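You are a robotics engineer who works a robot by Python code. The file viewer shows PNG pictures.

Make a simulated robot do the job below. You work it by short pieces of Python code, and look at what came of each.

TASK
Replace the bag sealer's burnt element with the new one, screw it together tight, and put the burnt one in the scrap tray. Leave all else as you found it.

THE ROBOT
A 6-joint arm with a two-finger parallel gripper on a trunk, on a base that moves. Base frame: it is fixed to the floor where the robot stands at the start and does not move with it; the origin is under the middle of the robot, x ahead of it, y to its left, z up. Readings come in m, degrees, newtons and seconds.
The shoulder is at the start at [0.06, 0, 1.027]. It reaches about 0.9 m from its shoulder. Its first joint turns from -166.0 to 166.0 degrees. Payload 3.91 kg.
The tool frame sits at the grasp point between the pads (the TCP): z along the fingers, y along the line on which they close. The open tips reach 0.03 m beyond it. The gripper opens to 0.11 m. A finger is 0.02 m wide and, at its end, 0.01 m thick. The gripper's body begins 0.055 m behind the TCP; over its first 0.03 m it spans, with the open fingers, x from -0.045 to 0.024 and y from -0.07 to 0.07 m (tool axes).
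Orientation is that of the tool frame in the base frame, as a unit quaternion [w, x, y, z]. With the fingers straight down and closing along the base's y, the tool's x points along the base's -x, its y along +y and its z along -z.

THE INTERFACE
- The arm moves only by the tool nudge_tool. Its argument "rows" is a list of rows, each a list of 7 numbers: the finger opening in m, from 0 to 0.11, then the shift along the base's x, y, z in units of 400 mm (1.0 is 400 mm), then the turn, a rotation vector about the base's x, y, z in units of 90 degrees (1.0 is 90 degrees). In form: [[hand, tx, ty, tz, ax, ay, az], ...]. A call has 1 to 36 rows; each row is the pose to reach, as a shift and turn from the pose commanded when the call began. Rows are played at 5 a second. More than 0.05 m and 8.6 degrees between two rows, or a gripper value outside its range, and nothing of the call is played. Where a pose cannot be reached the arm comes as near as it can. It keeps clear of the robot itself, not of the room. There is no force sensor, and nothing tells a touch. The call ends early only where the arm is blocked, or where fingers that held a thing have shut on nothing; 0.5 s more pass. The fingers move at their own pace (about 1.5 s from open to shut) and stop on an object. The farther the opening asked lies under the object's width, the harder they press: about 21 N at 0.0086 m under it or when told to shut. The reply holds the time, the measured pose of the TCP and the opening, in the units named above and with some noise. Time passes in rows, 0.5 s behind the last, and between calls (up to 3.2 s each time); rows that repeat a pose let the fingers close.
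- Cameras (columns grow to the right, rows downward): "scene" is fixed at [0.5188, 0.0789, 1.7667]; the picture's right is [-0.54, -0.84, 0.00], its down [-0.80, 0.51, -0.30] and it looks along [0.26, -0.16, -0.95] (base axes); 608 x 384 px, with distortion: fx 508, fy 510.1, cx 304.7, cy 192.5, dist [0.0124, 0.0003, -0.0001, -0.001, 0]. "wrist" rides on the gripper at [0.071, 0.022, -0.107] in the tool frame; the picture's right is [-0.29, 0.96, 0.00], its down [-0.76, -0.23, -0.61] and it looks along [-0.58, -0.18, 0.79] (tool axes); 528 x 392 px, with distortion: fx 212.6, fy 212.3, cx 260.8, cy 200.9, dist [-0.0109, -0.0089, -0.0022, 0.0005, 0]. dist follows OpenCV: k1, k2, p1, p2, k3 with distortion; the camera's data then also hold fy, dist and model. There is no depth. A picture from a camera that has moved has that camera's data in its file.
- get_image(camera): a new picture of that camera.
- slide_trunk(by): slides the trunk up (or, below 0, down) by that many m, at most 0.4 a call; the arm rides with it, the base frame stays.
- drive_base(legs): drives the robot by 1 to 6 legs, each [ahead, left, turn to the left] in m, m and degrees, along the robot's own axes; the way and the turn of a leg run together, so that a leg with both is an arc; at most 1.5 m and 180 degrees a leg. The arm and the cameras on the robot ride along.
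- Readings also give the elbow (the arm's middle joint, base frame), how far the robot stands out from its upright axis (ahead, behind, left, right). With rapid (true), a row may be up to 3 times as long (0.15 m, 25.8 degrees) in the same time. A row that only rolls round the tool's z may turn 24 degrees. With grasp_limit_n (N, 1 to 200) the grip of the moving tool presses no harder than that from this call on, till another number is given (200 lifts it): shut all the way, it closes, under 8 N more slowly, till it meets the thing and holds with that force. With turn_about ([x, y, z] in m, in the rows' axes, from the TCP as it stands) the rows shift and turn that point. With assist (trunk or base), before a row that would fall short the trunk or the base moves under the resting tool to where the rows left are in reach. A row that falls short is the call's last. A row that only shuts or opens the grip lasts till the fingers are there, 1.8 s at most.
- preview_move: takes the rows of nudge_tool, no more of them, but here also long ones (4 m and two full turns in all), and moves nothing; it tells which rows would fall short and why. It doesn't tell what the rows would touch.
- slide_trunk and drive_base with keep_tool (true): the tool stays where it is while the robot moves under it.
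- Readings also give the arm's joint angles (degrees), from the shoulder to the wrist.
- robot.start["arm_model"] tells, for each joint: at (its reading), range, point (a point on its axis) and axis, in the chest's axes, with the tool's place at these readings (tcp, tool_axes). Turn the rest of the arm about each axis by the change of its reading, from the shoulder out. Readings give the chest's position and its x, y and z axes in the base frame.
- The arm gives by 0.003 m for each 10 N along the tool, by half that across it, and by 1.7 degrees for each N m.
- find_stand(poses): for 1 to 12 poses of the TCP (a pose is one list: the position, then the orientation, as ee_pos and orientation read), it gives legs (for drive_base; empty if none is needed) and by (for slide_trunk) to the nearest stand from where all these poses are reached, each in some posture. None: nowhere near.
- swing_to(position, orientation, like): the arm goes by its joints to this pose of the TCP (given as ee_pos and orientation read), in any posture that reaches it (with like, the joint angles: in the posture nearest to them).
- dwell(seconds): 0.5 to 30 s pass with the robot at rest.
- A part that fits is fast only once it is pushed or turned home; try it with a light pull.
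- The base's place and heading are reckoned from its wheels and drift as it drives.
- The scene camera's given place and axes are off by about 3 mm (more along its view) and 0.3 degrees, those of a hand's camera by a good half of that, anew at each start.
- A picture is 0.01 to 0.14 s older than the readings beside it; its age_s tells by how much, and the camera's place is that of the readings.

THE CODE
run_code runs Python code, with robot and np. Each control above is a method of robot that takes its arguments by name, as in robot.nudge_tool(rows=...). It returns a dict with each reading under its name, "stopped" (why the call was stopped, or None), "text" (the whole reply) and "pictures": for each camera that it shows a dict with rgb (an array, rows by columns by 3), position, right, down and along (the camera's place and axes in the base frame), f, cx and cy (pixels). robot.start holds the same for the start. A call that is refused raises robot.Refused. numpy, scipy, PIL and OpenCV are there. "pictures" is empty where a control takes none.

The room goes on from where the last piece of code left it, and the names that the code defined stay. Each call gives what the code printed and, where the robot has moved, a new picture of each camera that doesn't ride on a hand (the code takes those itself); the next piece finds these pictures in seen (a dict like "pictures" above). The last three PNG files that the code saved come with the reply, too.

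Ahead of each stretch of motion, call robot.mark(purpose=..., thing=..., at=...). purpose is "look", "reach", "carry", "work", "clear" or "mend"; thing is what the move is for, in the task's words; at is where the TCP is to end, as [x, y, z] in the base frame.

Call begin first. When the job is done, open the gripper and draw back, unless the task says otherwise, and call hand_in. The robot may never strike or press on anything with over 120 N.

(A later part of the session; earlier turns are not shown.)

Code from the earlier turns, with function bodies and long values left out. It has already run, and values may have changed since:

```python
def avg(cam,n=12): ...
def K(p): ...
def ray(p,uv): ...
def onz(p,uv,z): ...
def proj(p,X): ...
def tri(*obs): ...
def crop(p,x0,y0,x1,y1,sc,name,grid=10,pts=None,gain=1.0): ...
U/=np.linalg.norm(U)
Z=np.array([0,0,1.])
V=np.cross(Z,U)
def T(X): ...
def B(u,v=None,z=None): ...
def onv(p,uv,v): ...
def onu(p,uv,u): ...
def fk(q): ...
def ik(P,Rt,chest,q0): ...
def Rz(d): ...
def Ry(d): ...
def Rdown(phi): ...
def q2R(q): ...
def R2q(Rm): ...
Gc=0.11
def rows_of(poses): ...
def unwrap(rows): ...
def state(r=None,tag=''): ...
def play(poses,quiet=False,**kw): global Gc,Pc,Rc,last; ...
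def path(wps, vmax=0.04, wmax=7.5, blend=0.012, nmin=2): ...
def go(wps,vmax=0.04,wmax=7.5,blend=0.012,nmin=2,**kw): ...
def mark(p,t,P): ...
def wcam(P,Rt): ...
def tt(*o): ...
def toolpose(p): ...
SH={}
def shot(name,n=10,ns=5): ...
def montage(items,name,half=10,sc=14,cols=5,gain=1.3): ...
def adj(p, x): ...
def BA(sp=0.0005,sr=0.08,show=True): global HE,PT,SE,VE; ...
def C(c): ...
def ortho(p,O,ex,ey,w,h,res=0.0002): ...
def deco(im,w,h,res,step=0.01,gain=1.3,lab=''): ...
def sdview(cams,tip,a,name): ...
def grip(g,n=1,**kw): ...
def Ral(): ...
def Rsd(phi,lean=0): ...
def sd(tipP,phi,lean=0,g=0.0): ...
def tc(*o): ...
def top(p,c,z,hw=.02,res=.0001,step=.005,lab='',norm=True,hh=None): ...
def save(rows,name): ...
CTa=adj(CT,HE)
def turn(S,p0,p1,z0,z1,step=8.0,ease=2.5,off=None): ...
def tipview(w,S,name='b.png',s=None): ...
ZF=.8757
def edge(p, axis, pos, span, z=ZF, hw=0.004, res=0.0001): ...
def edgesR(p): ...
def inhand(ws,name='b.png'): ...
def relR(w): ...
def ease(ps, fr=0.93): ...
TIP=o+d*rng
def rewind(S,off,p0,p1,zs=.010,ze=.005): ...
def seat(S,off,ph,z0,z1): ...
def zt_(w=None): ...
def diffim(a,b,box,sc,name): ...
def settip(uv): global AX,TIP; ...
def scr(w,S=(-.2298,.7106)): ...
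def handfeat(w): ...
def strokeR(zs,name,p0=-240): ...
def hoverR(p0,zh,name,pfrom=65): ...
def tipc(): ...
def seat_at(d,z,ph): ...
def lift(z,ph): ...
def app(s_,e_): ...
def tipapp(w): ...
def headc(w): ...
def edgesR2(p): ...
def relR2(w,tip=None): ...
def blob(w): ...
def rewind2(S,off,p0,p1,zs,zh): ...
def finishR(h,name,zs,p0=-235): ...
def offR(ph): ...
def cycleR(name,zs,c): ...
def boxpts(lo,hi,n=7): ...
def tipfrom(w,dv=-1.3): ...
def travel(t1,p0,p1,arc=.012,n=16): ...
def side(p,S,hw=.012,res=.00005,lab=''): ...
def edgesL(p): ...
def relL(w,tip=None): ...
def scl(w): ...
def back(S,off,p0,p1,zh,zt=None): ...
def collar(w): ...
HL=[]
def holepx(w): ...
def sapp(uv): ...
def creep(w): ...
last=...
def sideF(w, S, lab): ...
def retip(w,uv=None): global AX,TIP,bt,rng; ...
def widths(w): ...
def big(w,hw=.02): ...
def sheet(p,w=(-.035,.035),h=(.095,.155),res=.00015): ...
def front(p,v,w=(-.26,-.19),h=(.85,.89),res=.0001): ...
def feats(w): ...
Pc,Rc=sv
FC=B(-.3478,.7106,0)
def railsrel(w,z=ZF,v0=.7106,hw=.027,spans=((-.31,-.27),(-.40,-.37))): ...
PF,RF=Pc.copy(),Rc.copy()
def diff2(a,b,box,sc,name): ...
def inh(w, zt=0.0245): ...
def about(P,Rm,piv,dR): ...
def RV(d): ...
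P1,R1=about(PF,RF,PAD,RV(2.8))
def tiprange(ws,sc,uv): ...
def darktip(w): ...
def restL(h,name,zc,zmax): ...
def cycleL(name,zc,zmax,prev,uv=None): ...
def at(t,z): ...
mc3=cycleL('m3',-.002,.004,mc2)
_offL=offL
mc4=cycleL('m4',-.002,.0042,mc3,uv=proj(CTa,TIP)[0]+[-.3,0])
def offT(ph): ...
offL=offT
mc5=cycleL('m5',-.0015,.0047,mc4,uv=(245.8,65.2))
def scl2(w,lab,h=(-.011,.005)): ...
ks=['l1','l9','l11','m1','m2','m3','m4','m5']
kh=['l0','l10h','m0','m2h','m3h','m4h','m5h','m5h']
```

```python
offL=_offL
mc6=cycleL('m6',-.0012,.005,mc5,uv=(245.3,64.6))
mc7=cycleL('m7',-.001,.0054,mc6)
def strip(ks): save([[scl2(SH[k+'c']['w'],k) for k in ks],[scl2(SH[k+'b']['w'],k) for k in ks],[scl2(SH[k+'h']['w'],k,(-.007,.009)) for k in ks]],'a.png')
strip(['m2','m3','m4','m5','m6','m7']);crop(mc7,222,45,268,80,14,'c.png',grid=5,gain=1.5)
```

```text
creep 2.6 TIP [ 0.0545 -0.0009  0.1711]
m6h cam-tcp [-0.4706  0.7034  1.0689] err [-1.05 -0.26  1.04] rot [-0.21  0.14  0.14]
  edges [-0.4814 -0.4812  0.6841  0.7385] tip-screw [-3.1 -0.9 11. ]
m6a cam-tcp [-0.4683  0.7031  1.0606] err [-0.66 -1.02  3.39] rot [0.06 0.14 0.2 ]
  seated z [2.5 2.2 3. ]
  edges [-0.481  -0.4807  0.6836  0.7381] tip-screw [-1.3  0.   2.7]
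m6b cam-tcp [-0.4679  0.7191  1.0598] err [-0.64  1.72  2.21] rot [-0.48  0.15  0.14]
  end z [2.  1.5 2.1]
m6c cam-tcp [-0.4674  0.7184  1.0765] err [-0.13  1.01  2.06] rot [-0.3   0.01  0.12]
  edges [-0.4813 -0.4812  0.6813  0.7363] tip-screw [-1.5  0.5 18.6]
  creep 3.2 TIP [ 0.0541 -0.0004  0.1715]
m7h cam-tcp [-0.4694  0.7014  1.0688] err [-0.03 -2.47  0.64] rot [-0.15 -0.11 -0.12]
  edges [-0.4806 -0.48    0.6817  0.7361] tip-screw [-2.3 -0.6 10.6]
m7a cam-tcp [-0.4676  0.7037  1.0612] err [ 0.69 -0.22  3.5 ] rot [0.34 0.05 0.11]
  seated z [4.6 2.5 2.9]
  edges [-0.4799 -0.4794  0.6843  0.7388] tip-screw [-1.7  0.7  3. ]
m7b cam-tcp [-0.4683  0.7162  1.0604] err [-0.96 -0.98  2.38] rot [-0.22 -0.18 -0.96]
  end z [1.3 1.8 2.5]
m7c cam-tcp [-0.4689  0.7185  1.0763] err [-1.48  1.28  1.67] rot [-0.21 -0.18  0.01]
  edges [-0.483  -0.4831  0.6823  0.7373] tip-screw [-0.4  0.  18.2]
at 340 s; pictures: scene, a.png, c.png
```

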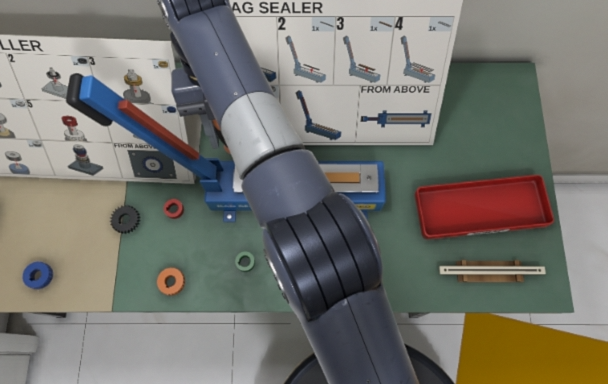

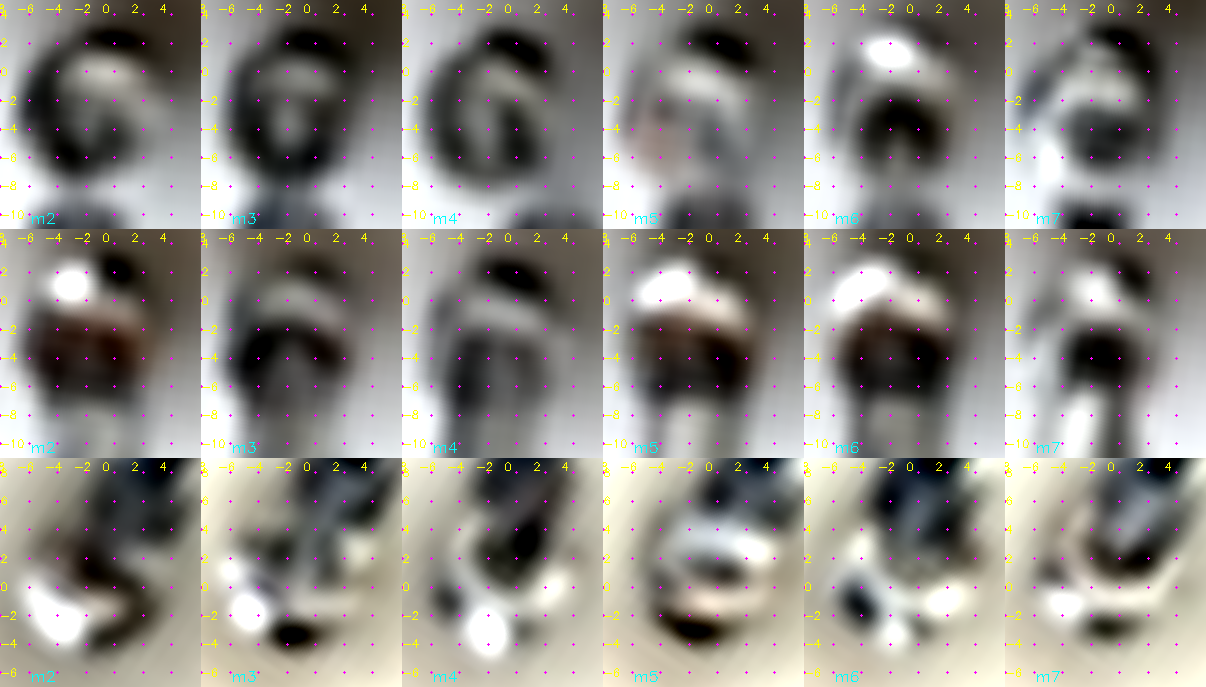

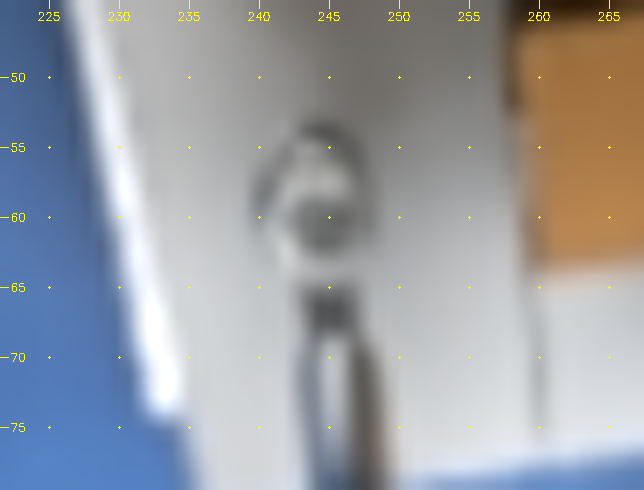

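```python
crop(mc7,0,0,528,270,2.5,'a.png',grid=20)
inhand([mc6,SH['m7a']['w'],SH['m7b']['w'],mc7],'b.png')
for k in ('m5b','m6b','m6c','m7a','m7b','m7c'): print(k,SH[k]['r']['gripper_width'],SH[k]['r']['joint angles'],holepx(SH[k]['w']))
```

```text
m5b 0.033 [7.0, 60.9, 0.0, 30.4, 6.0, 108.3, -163.3] [262.6944 201.0603]
m6b 0.0329 [6.9, 61.2, 0.0, 29.8, 5.9, 108.8, -163.6] [262.2406 200.2538]
m6c 0.0329 [6.9, 60.6, 0.0, 28.1, 5.9, 110.9, -163.2] [262.2551 200.193 ]
m7a 0.0329 [-1.3, 38.2, 0.0, 70.8, -17.8, 58.5, 56.5] [262.0689 199.8466]
m7b 0.0327 [6.9, 60.6, 0.0, 30.7, 6.0, 107.9, -162.4] [270.5343 213.3804]
m7c 0.0327 [6.8, 60.4, 0.0, 28.5, 5.7, 110.6, -163.1] [270.619 215.619]
at 340 s; pictures: a.png, b.png
```

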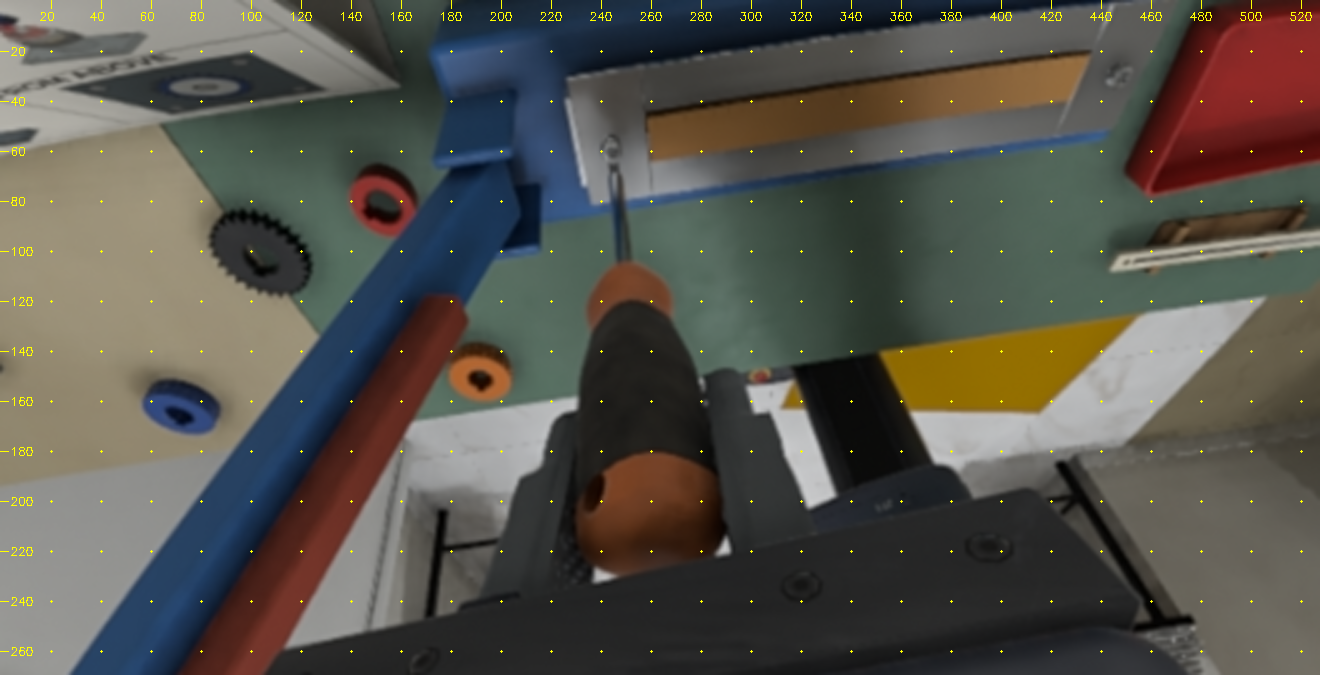

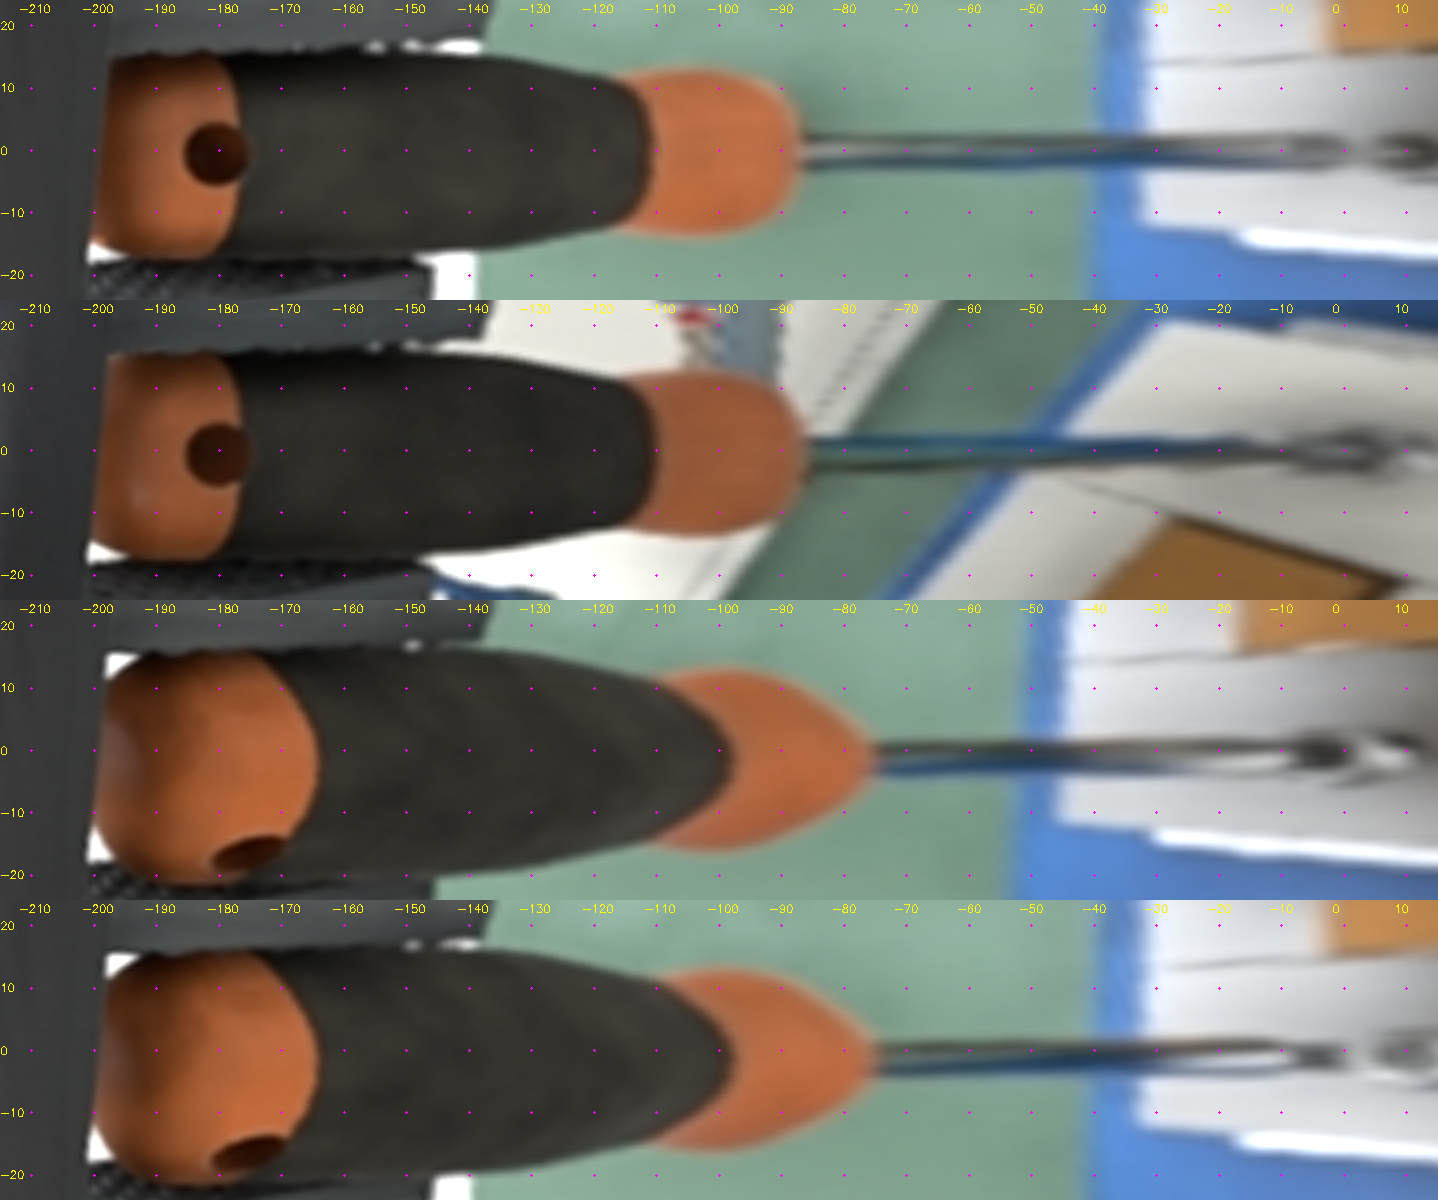

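```python
Rp=Rdown(-1.7)@Ry(66.8);Pp=B(-.3105,.5485,.8202)
TIP=np.array([.0545,-.001,.1735])
mark('carry','screwdriver back to the table',Pp)
ps=travel(B(-.30,.63,.915),100,5,arc=.012,n=11)[:-2]
sv=(Pc,Rc);Pc,Rc=ps[-1][:2]
ps2=path([sd(B(-.17,.56,.875),-2,45),(Pp+Z*.03,Rp,0.0),(Pp+Z*.006,Rp,0.0)],vmax=[.04,.035,.012],wmax=9);Pc,Rc=sv
play(ps+ps2+[(Pp+Z*.003,Rp,0.0),(Pp+Z*.001,Rp,0.0),(Pp,Rp,0.0)],rapid=True)
mark('clear','screwdriver',Pp)
play([(Pc,Rc,0.038)]*2)
w,sc=shot('p3',6,0);crop(w,180,40,340,240,3,'c.png',grid=20)
mark('reach','clamp frame',FC+Z*.9)
go([(Pp+B(-.004,0,.035),Rp,0.046),(B(-.345,.60,.915),Rdown(0)@Ry(45),0.07),(FC+B(.0005,-.0005,.96),Rdown(0),0.07),(FC+B(.0005,-.0005,.915),Rdown(0),0.066)],vmax=[.02,.04,.04,.025])
F10,s10=shot('f10',10,6);dv,yaw=railsrel(F10)
crop(F10,100,0,528,260,3,'a.png',grid=20)
```

```text
t 345.0 tcp [-0.3094  0.5487  0.8214] err mm [1.1 0.2 1.2] rot [-0.09  0.12 -0.04] g 0.0327 q [-8.4, 73.1, 0.0, 82.4, -42.7, 84.1, -17.9] chest 1.0869 
 t 345.8 tcp [-0.309   0.5486  0.8214] err mm [1.5 0.1 1.2] rot [-0.09  0.12 -0.04] g 0.038 q [-8.4, 73.1, 0.0, 82.4, -42.7, 84.1, -17.9] chest 1.0869 
p3 cam-tcp [-0.3096  0.549   0.8203] err [0.93 0.46 0.14] rot [-0.04  0.14 -0.06]
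 t 349.2 tcp [-0.3482  0.7106  0.9162] err mm [-0.9  0.5  1.2] rot [-0.47 -0.14 -0.14] g 0.0658 q [16.2, 50.6, 0.0, 74.8, -0.1, 54.9, -73.5] chest 1.0869 
f10 cam-tcp [-0.3467  0.7109  0.9154] err [0.55 0.76 0.42] rot [-0.26 -0.15 -0.12]
rails [[-0.29, 0.7111, 0.0543], [-0.385, 0.7116, 0.0538]] dv mm 0.54 yaw -0.14
at 349 s; pictures: scene, c.png, a.png
```

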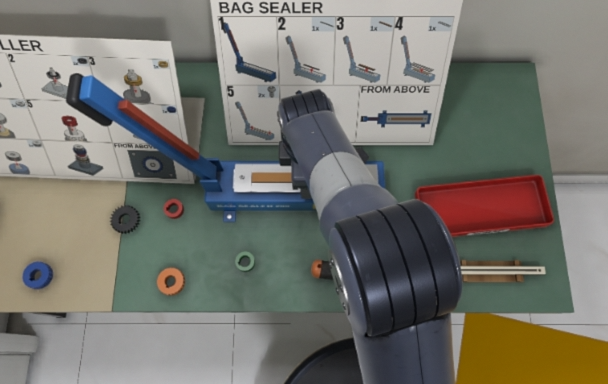

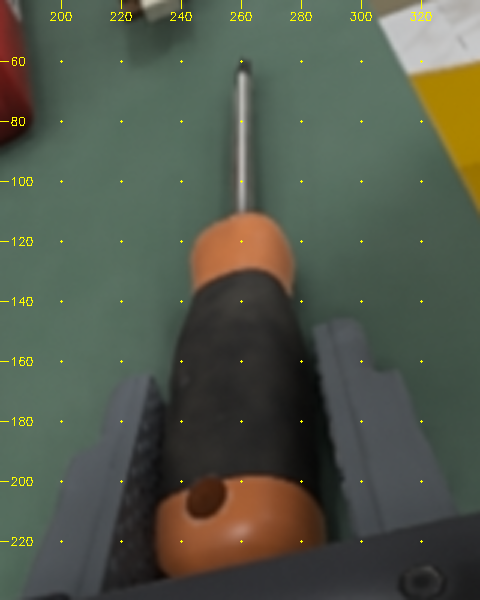

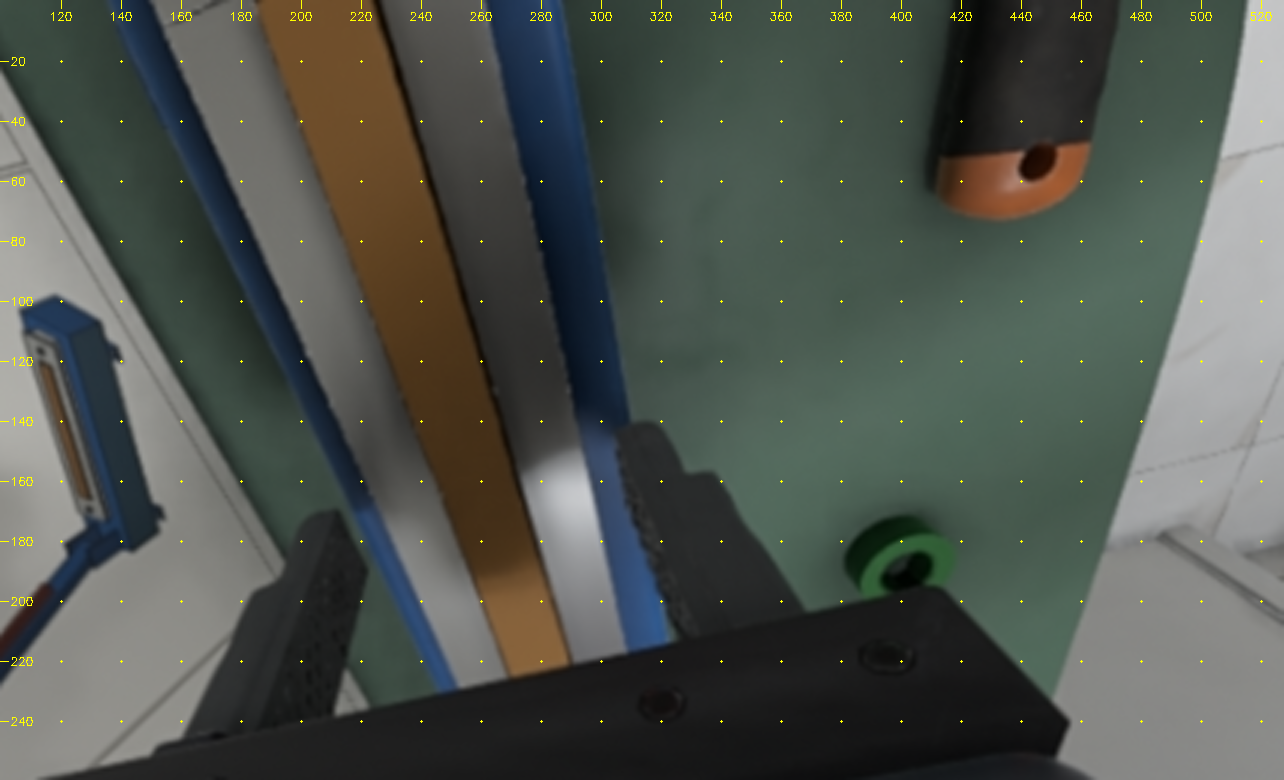

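```python
import inspect
print(T(Pc),Gc)
print(T(PF))
w,sc=shot('G0',3,3)
print(railsrel(w))
from PIL import Image
Image.fromarray(np.clip(w['rgb'],0,255).astype(np.uint8)).resize((1056,784),Image.LANCZOS).save('w.png')
Image.fromarray(np.clip(sc['rgb'],0,255).astype(np.uint8)).resize((1216,768),Image.LANCZOS).save('s.png')
```

```text
[-0.3473  0.7101  0.915 ] 0.066
[-0.3478  0.7099  0.8998]
G0 cam-tcp [-0.3467  0.7109  0.9154] err [0.55 0.76 0.42] rot [-0.26 -0.15 -0.12]
rails [[-0.29, 0.7111, 0.0543], [-0.385, 0.7116, 0.0538]] dv mm 0.54 yaw -0.14
(np.float64(0.0005401041173490606), np.float64(-0.1446672297879089))
at 349 s; pictures: w.png, s.png
```

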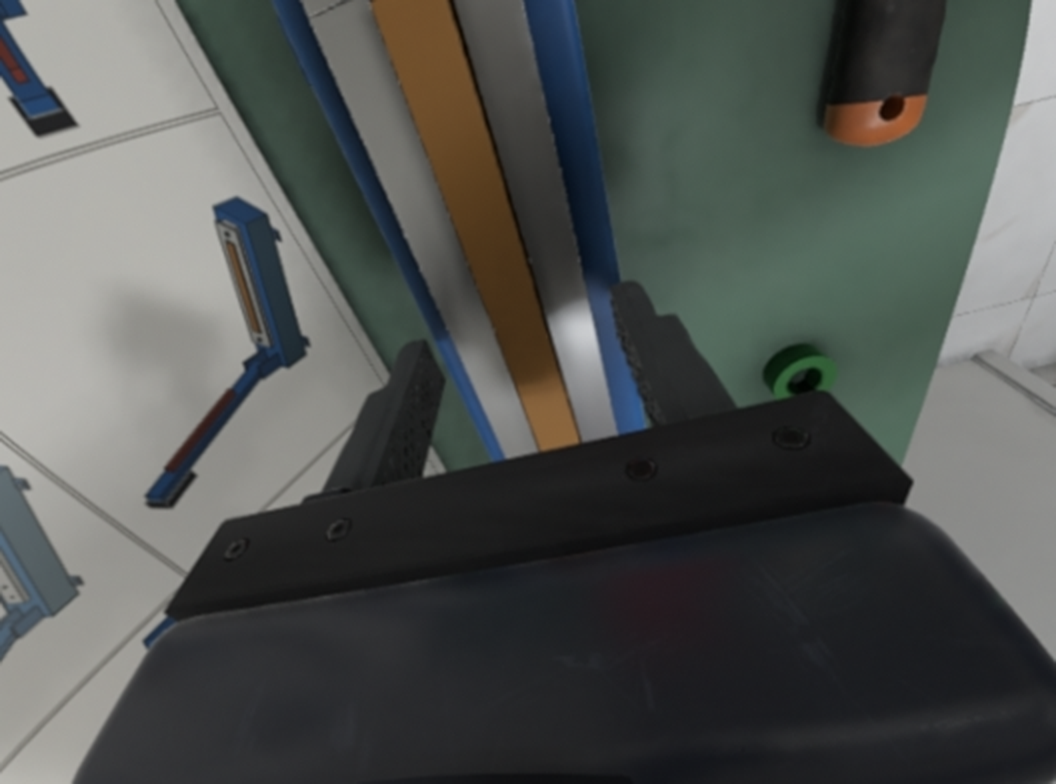

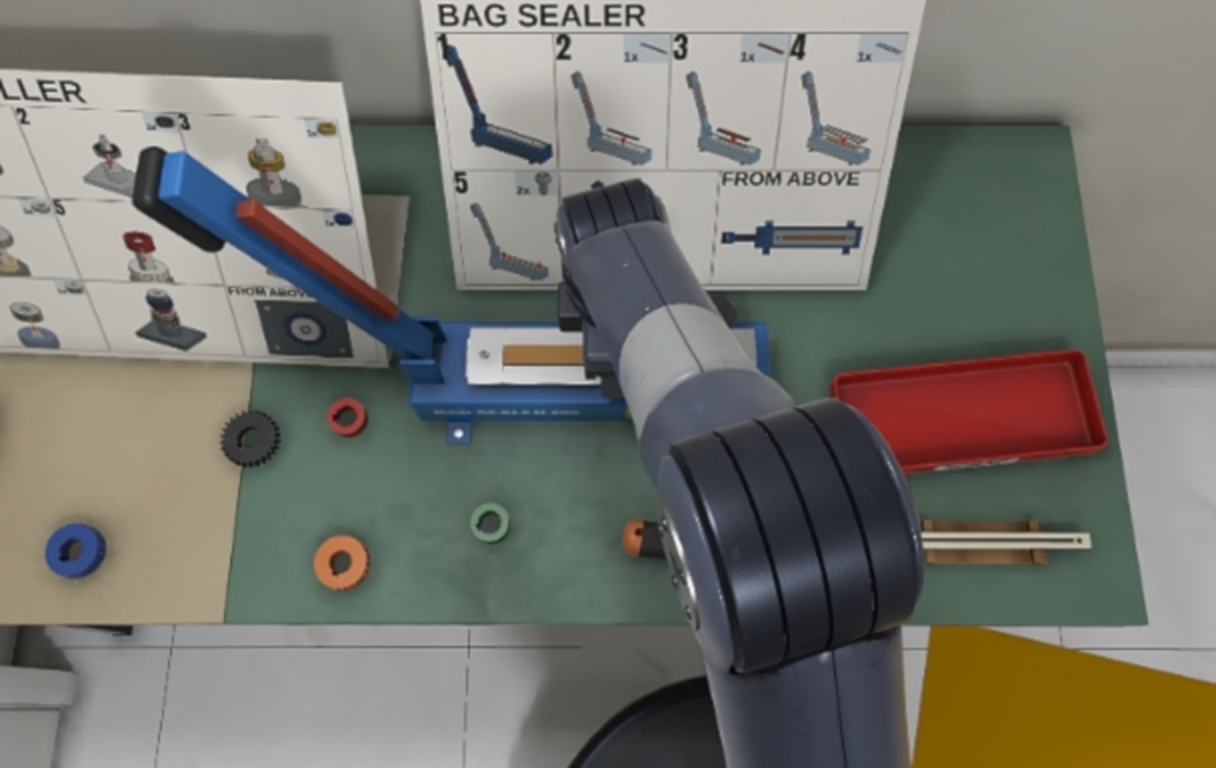

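```python
PF2=B(-0.3473,0.7104,0.8998); RF2=Rdown(-0.1)
mark('reach','clamp frame',PF2)
go([(PF2,RF2,0.066)],vmax=0.008)
w,sc=shot('G1',4,4); railsrel(w)
grip(0)
w,sc=shot('G2',8,8); railsrel(w); inh(w)
print(last.keys())
```

```text
t 350.3 tcp [-0.3469  0.7108  0.9007] err mm [0.4 0.4 0.9] rot [-0.47 -0.14 -0.04] g 0.0658 q [16.3, 52.3, 0.0, 74.8, -0.1, 53.1, -73.5] chest 1.0869 
G1 cam-tcp [-0.3484  0.711   0.8995] err [-1.12  0.58 -0.32] rot [-0.32 -0.16 -0.02]
rails [[-0.29, 0.7111, 0.0539], [-0.385, 0.7116, 0.0536]] dv mm 0.46 yaw -0.17
 t 351.4 tcp [-0.3465  0.7104  0.9005] err mm [ 0.8 -0.   0.7] rot [ 0.1  -0.06 -0.04] g 0.0534 q [16.2, 52.0, 0.0, 75.4, -0.3, 52.5, -73.3] chest 1.0869 
G2 cam-tcp [-0.3473  0.7096  0.9002] err [-0.04 -0.82  0.42] rot [ 0.16 -0.19 -0.04]
rails [[-0.29, 0.7096, 0.0542], [-0.385, 0.7101, 0.0538]] dv mm 0.33 yaw -0.12
dict_keys(['stopped', 'text', 'time', 'ee_pos', 'orientation', 'gripper_width', 'joint angles', 'elbow', "joints allow a turn about the tool's z of", 'trunk travel left (down, up)', 'robot x, y, heading', 'stands out', 'chest position', 'chest axes', 'pictures'])
at 351 s; pictures: scene
```

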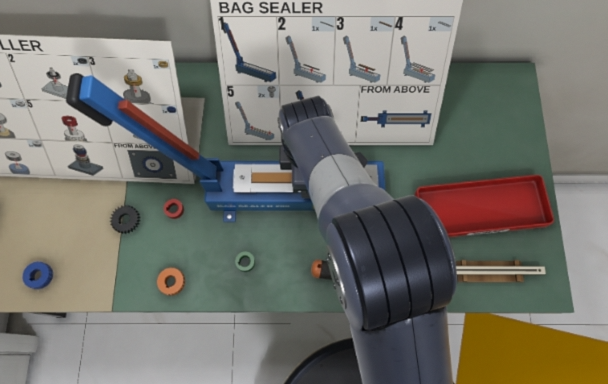

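```python
print(inh(SH['G2'][0]))
P1=PF2+Z*0.010
mark('carry','clamp frame',P1)
go([(P1,RF2,0)],vmax=0.002)
w,sc=shot('G3',8,8); print(inh(w))
diffim(SH['G2'][1],SH['G3'][1],(220,150,310,210),8,'d.png')
Image.fromarray(np.clip(w['rgb'],0,255).astype(np.uint8)).resize((1056,784),Image.LANCZOS).save('w.png')
```

```text
Traceback (most recent call last):
  File "code77", line 1, in <module>
    print(inh(SH['G2'][0]))
              ~~~~~~~~^^^
KeyError: 0
at 351 s; pictures: none, as the robot has not moved
```

```python
print([k for k in SH.keys() if k.startswith('G')]); print(SH['G2'].keys())
print(inh(w)); wG2,scG2=w,sc
```

```text
['G0', 'G1', 'G2']
dict_keys(['w', 's', 'Pc', 'Rc', 'r'])
[[-27.04, 26.91, 53.95], [-27.19, 27.0, 54.19], [-27.27, 26.56, 53.82]]
at 351 s; pictures: none, as the robot has not moved
```

```python
P1=PF2+Z*0.010
mark('carry','clamp frame',P1)
go([(P1,RF2,0)],vmax=0.002)
w,sc=shot('G3',8,8); print(inh(w))
diffim(scG2,sc,(220,150,310,210),8,'d.png')
Image.fromarray(np.clip(w['rgb'],0,255).astype(np.uint8)).resize((1056,784),Image.LANCZOS).save('w.png')
```

```text
t 353.2 tcp [-0.3458  0.7119  0.91  ] err mm [1.5 1.5 0.2] rot [ 0.07  0.36 -0.04] g 0.0534 q [16.5, 51.2, 0.0, 75.0, 0.5, 53.6, -74.1] chest 1.0869 
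G3 cam-tcp [-0.347   0.7113  0.9101] err [0.33 0.9  0.29] rot [-0.02  0.4   0.02]
[[-26.24, 26.88, 53.12], [-26.71, 26.91, 53.62], [-27.56, 26.57, 54.13]]
at 353 s; pictures: scene, d.png, w.png
```

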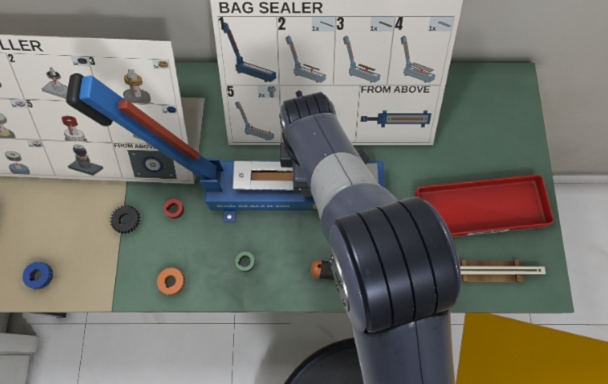

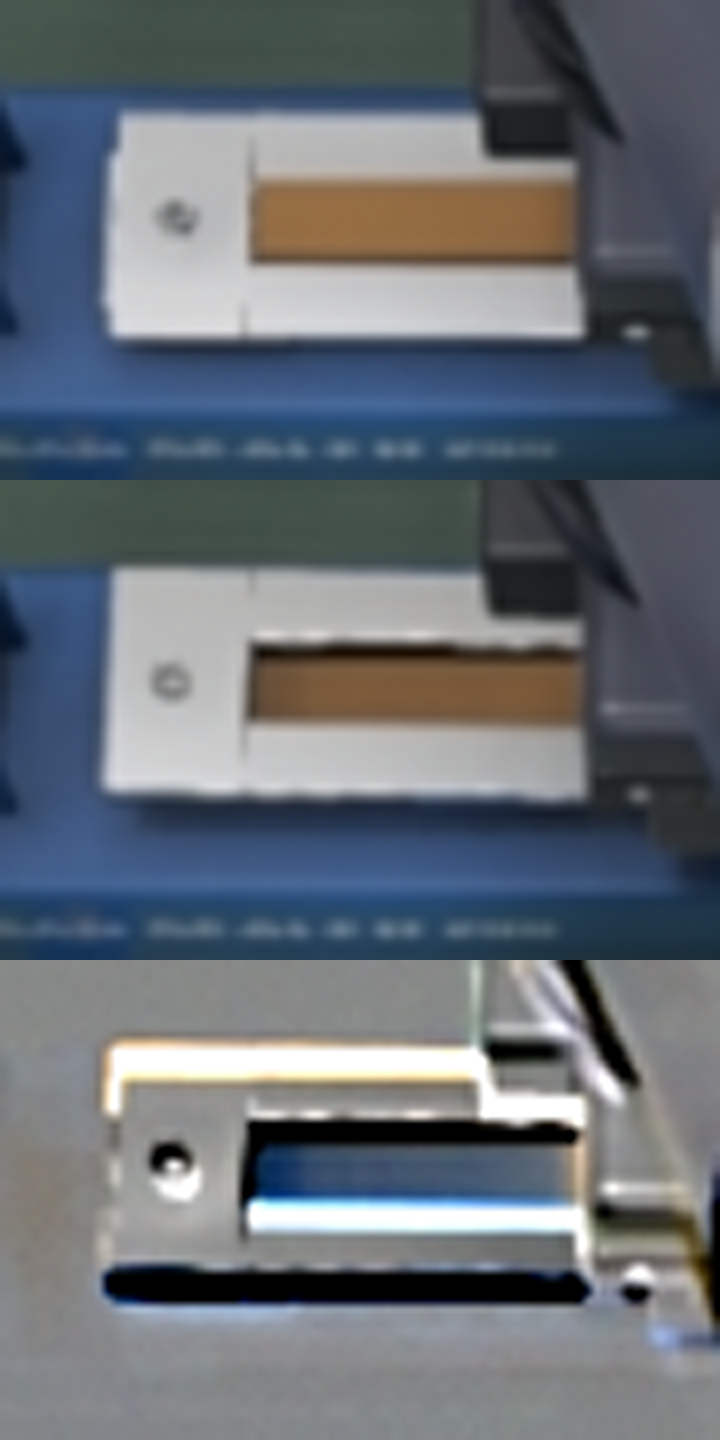

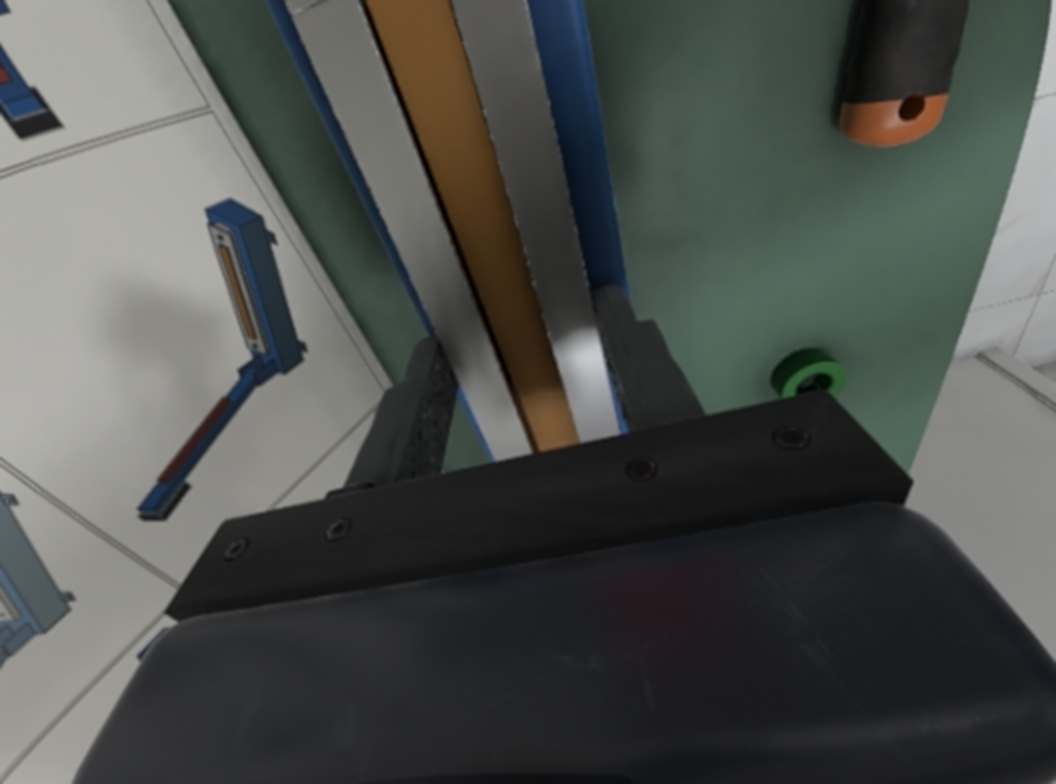

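```python
diffim(scG2,sc,(340,145,410,205),8,'d.png')
wG3,scG3=w,sc
print([k for k in SH.keys() if k.startswith('F')])
for k in SH:
    if k.startswith('F') or k.startswith('G'):
        try:
            print(k,np.round(T(SH[k]['Pc']),4),inh(SH[k]['w']))
        except Exception as e: print(k,'err',e)
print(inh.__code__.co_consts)
```

```text
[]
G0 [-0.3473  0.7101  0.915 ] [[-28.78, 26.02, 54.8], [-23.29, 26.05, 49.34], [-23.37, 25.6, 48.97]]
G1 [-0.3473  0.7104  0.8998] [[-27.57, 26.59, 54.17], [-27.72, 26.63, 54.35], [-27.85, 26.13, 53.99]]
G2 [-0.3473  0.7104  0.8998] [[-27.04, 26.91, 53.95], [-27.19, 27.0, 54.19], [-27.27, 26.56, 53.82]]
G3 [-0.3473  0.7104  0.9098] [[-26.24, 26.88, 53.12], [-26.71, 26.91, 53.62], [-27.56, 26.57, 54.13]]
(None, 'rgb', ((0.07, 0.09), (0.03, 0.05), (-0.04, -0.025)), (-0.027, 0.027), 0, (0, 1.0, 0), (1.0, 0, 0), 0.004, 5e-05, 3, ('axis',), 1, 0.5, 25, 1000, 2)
at 353 s; pictures: d.png
```

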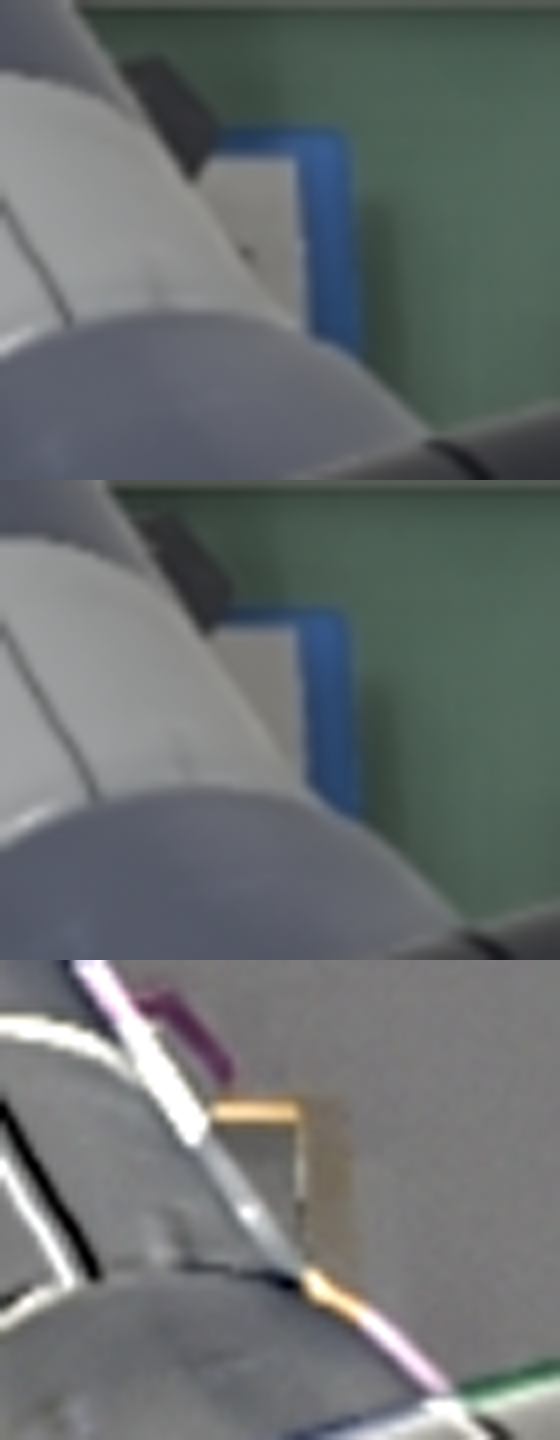

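```python
print(list(SH.keys()))
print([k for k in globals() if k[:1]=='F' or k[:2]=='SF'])
for k in SH:
    P=T(SH[k]['Pc'])
    if abs(P[0]+.3478)<.01 and abs(P[1]-.71)<.01 and P[2]<0.93:
        r=SH[k]['r']
        try: print(k,np.round(P,4),round(r['gripper_width'],4),inh(SH[k]['w']))
        except Exception as e: print(k,e)
```

```text
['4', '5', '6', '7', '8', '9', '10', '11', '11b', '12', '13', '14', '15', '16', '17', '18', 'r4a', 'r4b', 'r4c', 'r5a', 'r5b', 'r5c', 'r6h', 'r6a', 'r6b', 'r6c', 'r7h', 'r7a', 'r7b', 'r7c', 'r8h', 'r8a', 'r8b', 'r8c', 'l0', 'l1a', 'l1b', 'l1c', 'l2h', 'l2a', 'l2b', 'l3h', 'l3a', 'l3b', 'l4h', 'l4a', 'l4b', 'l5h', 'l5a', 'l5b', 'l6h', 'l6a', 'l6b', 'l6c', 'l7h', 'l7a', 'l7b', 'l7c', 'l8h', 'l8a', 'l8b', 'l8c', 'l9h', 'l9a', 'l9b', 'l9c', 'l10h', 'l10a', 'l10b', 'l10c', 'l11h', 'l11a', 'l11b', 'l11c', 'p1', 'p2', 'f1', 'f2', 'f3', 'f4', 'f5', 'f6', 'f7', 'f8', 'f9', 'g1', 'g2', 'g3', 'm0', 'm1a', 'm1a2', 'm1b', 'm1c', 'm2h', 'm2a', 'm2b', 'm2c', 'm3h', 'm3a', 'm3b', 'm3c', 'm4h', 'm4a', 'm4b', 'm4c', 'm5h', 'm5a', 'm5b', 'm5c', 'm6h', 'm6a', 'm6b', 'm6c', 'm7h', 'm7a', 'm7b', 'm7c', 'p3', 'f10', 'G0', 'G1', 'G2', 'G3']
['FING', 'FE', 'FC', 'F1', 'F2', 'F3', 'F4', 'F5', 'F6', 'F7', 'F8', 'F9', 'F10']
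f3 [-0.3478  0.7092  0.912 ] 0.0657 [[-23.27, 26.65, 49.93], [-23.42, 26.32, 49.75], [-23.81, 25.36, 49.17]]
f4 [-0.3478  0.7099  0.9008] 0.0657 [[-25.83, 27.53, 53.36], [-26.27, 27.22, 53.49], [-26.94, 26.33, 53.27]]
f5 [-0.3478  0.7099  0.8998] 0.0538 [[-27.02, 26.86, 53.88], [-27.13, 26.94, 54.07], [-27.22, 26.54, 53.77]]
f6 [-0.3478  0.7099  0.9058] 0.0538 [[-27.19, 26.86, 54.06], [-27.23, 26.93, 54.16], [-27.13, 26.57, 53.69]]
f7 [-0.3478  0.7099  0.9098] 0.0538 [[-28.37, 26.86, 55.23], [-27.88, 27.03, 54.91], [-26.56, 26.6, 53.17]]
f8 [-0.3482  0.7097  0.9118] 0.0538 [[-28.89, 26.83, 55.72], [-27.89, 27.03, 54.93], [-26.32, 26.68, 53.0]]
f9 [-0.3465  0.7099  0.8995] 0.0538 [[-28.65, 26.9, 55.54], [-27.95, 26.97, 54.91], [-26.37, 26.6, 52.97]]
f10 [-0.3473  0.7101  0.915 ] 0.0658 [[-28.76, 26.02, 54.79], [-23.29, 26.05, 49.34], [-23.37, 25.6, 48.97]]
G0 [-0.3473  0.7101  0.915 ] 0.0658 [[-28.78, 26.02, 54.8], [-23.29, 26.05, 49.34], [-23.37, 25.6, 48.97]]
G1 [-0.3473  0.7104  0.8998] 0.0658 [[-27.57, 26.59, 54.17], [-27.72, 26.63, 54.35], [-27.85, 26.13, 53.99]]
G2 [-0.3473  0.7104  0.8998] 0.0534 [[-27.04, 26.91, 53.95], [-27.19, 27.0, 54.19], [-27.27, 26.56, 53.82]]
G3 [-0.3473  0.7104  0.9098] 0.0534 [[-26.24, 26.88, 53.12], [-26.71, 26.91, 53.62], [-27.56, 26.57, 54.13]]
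at 353 s; pictures: none, as the robot has not moved
```

```python
P2=B(-0.3485,0.7090,0.9118)
mark('mend','clamp frame',P2)
play([(B(-0.3481,0.7094,0.9098),RF2,0),(B(-0.3485,0.7090,0.9106),RF2,0),(P2,RF2,0)])
w,sc=shot('G4',8,8); print(inh(w))
wG4,scG4=w,sc
diffim(scG2,sc,(340,145,410,205),6,'d.png')
diffim(scG2,sc,(220,150,310,210),6,'d2.png')
```

```text
t 354.1 tcp [-0.348   0.7091  0.9111] err mm [ 0.5  0.1 -0.7] rot [-0.09  0.31  0.11] g 0.0534 q [16.3, 50.8, 0.0, 75.4, 0.5, 53.6, -74.0] chest 1.0869 
G4 cam-tcp [-0.3482  0.7099  0.9118] err [0.3  0.93 0.03] rot [0.05 0.41 0.04]
[[-25.72, 26.76, 52.48], [-26.42, 26.83, 53.25], [-27.68, 26.6, 54.27]]
at 354 s; pictures: scene, d.png, d2.png
```

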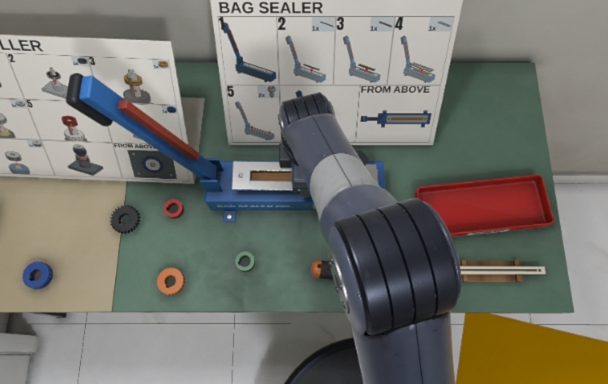

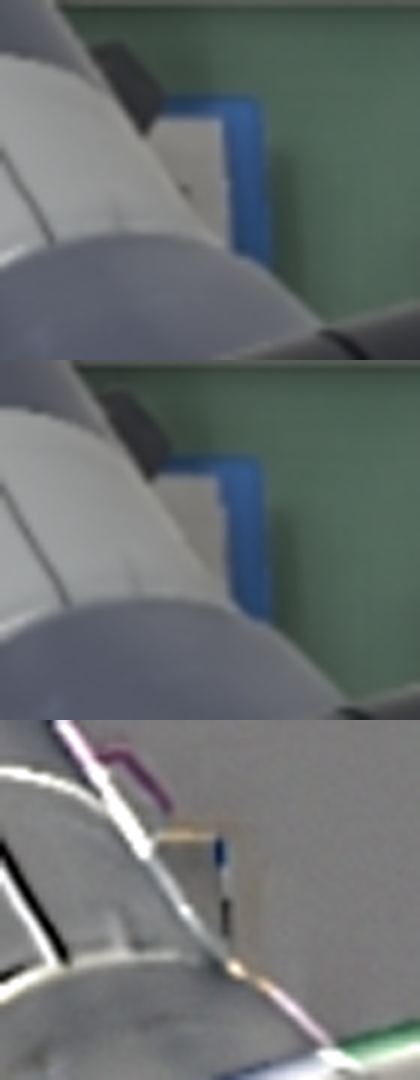

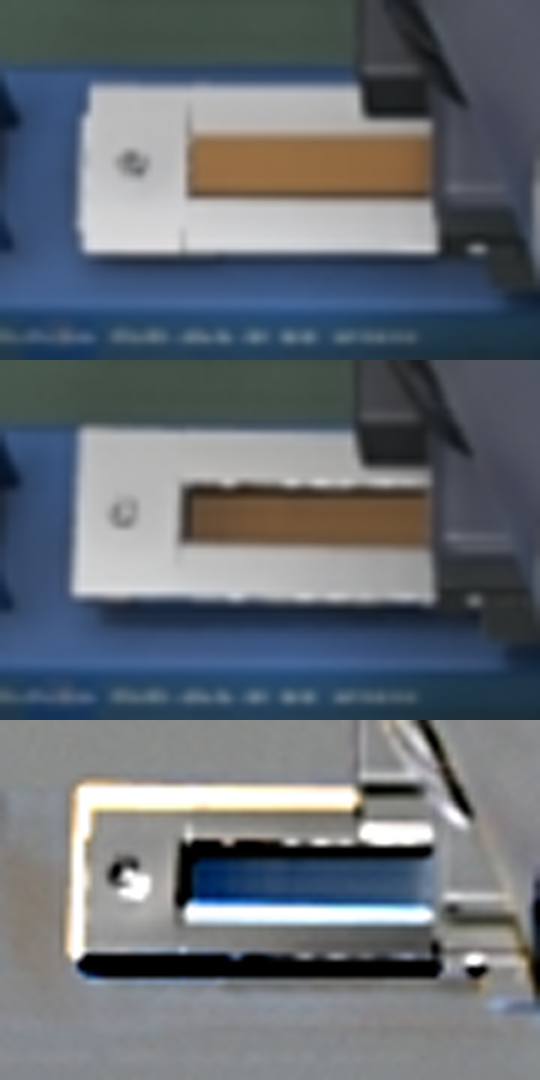

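```python
mark('mend','clamp frame',PF2)
ps=[(B(-0.3478,0.7098,0.9098),RF2,0)]+[(B(-0.3473,0.7104,z),RF2,0) for z in (0.9073,0.905,0.903,0.9012,0.8996)]
play(ps)
w,sc=shot('G5',8,12); print(inh(w)); railsrel(w)
wG5,scG5=w,sc
diffim(scG2,sc,(340,145,410,205),6,'d.png')
diffim(scG2,sc,(225,155,285,200),10,'d2.png')
```

```text
t 355.6 tcp [-0.3461  0.7113  0.9015] err mm [1.2 0.9 1.9] rot [-0.07 -0.36 -0.04] g 0.0535 q [16.2, 52.2, 0.0, 74.9, -0.4, 53.0, -73.2] chest 1.0869 
G5 cam-tcp [-0.347   0.711   0.9008] err [0.28 0.61 1.22] rot [ 0.06 -0.32 -0.07]
[[-26.72, 26.89, 53.61], [-27.0, 26.93, 53.93], [-27.25, 26.54, 53.79]]
rails [[-0.29, 0.711, 0.0541], [-0.385, 0.7116, 0.054]] dv mm 0.34 yaw -0.17
at 356 s; pictures: scene, d.png, d2.png
```

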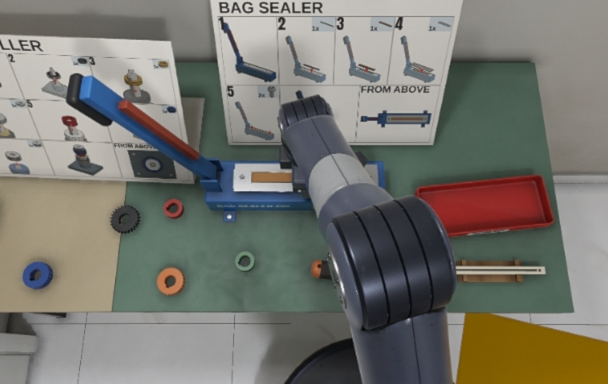

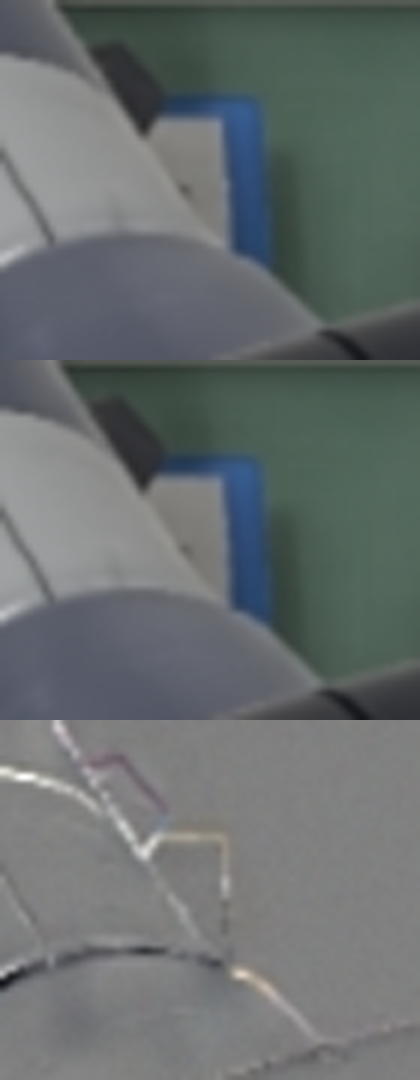

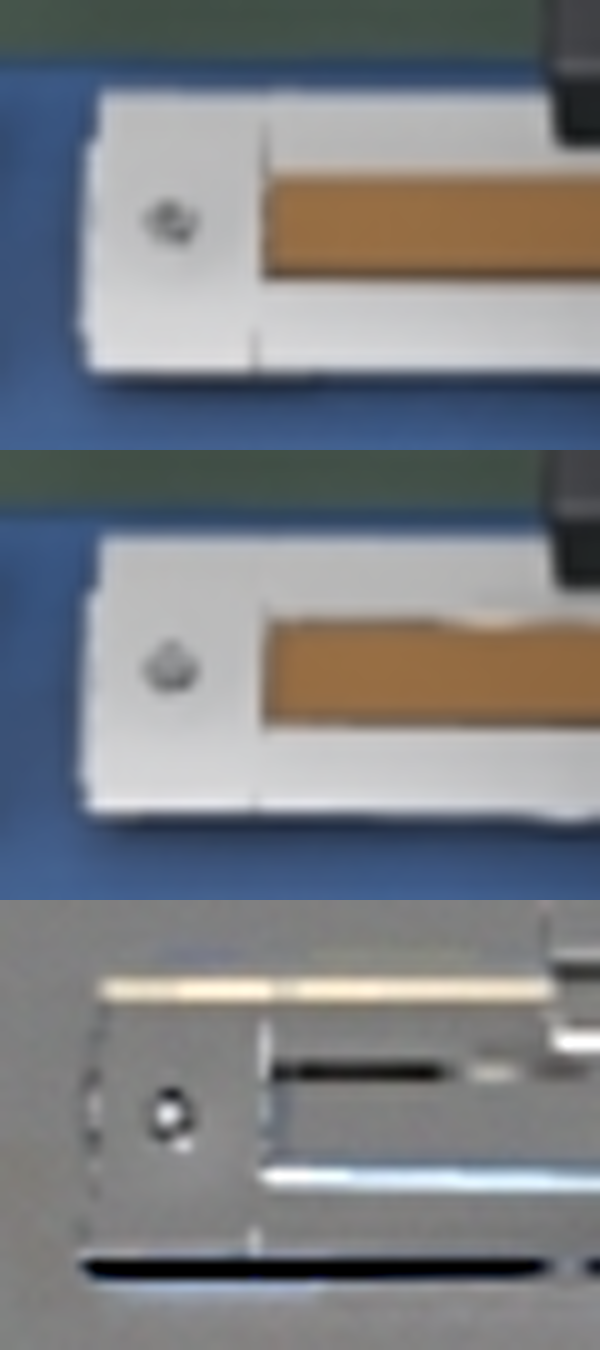

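```python
P1=B(-0.3476,0.7099,0.9098)
mark('mend','clamp frame',P1)
play([(B(-0.3475,0.7101,0.9046),RF2,0),(P1,RF2,0)])
w,sc=shot('G6',8,12); print(inh(w))
wG6,scG6=w,sc
diffim(scG2,sc,(340,145,410,205),6,'d.png')
diffim(scG2,sc,(225,155,285,200),10,'d2.png')
```

```text
t 356.2 tcp [-0.3456  0.7112  0.9063] err mm [ 2.   1.3 -3.5] rot [-0.16 -0.05 -0.04] g 0.0534 q [16.4, 51.5, 0.0, 75.3, 0.0, 53.3, -73.7] chest 1.0865 
G6 cam-tcp [-0.3471  0.7105  0.9054] err [ 0.53  0.56 -4.41] rot [-0.1   0.02 -0.03]
[[-27.01, 26.91, 53.93], [-27.12, 27.0, 54.12], [-27.16, 26.53, 53.69]]
at 356 s; pictures: scene, d.png, d2.png
```

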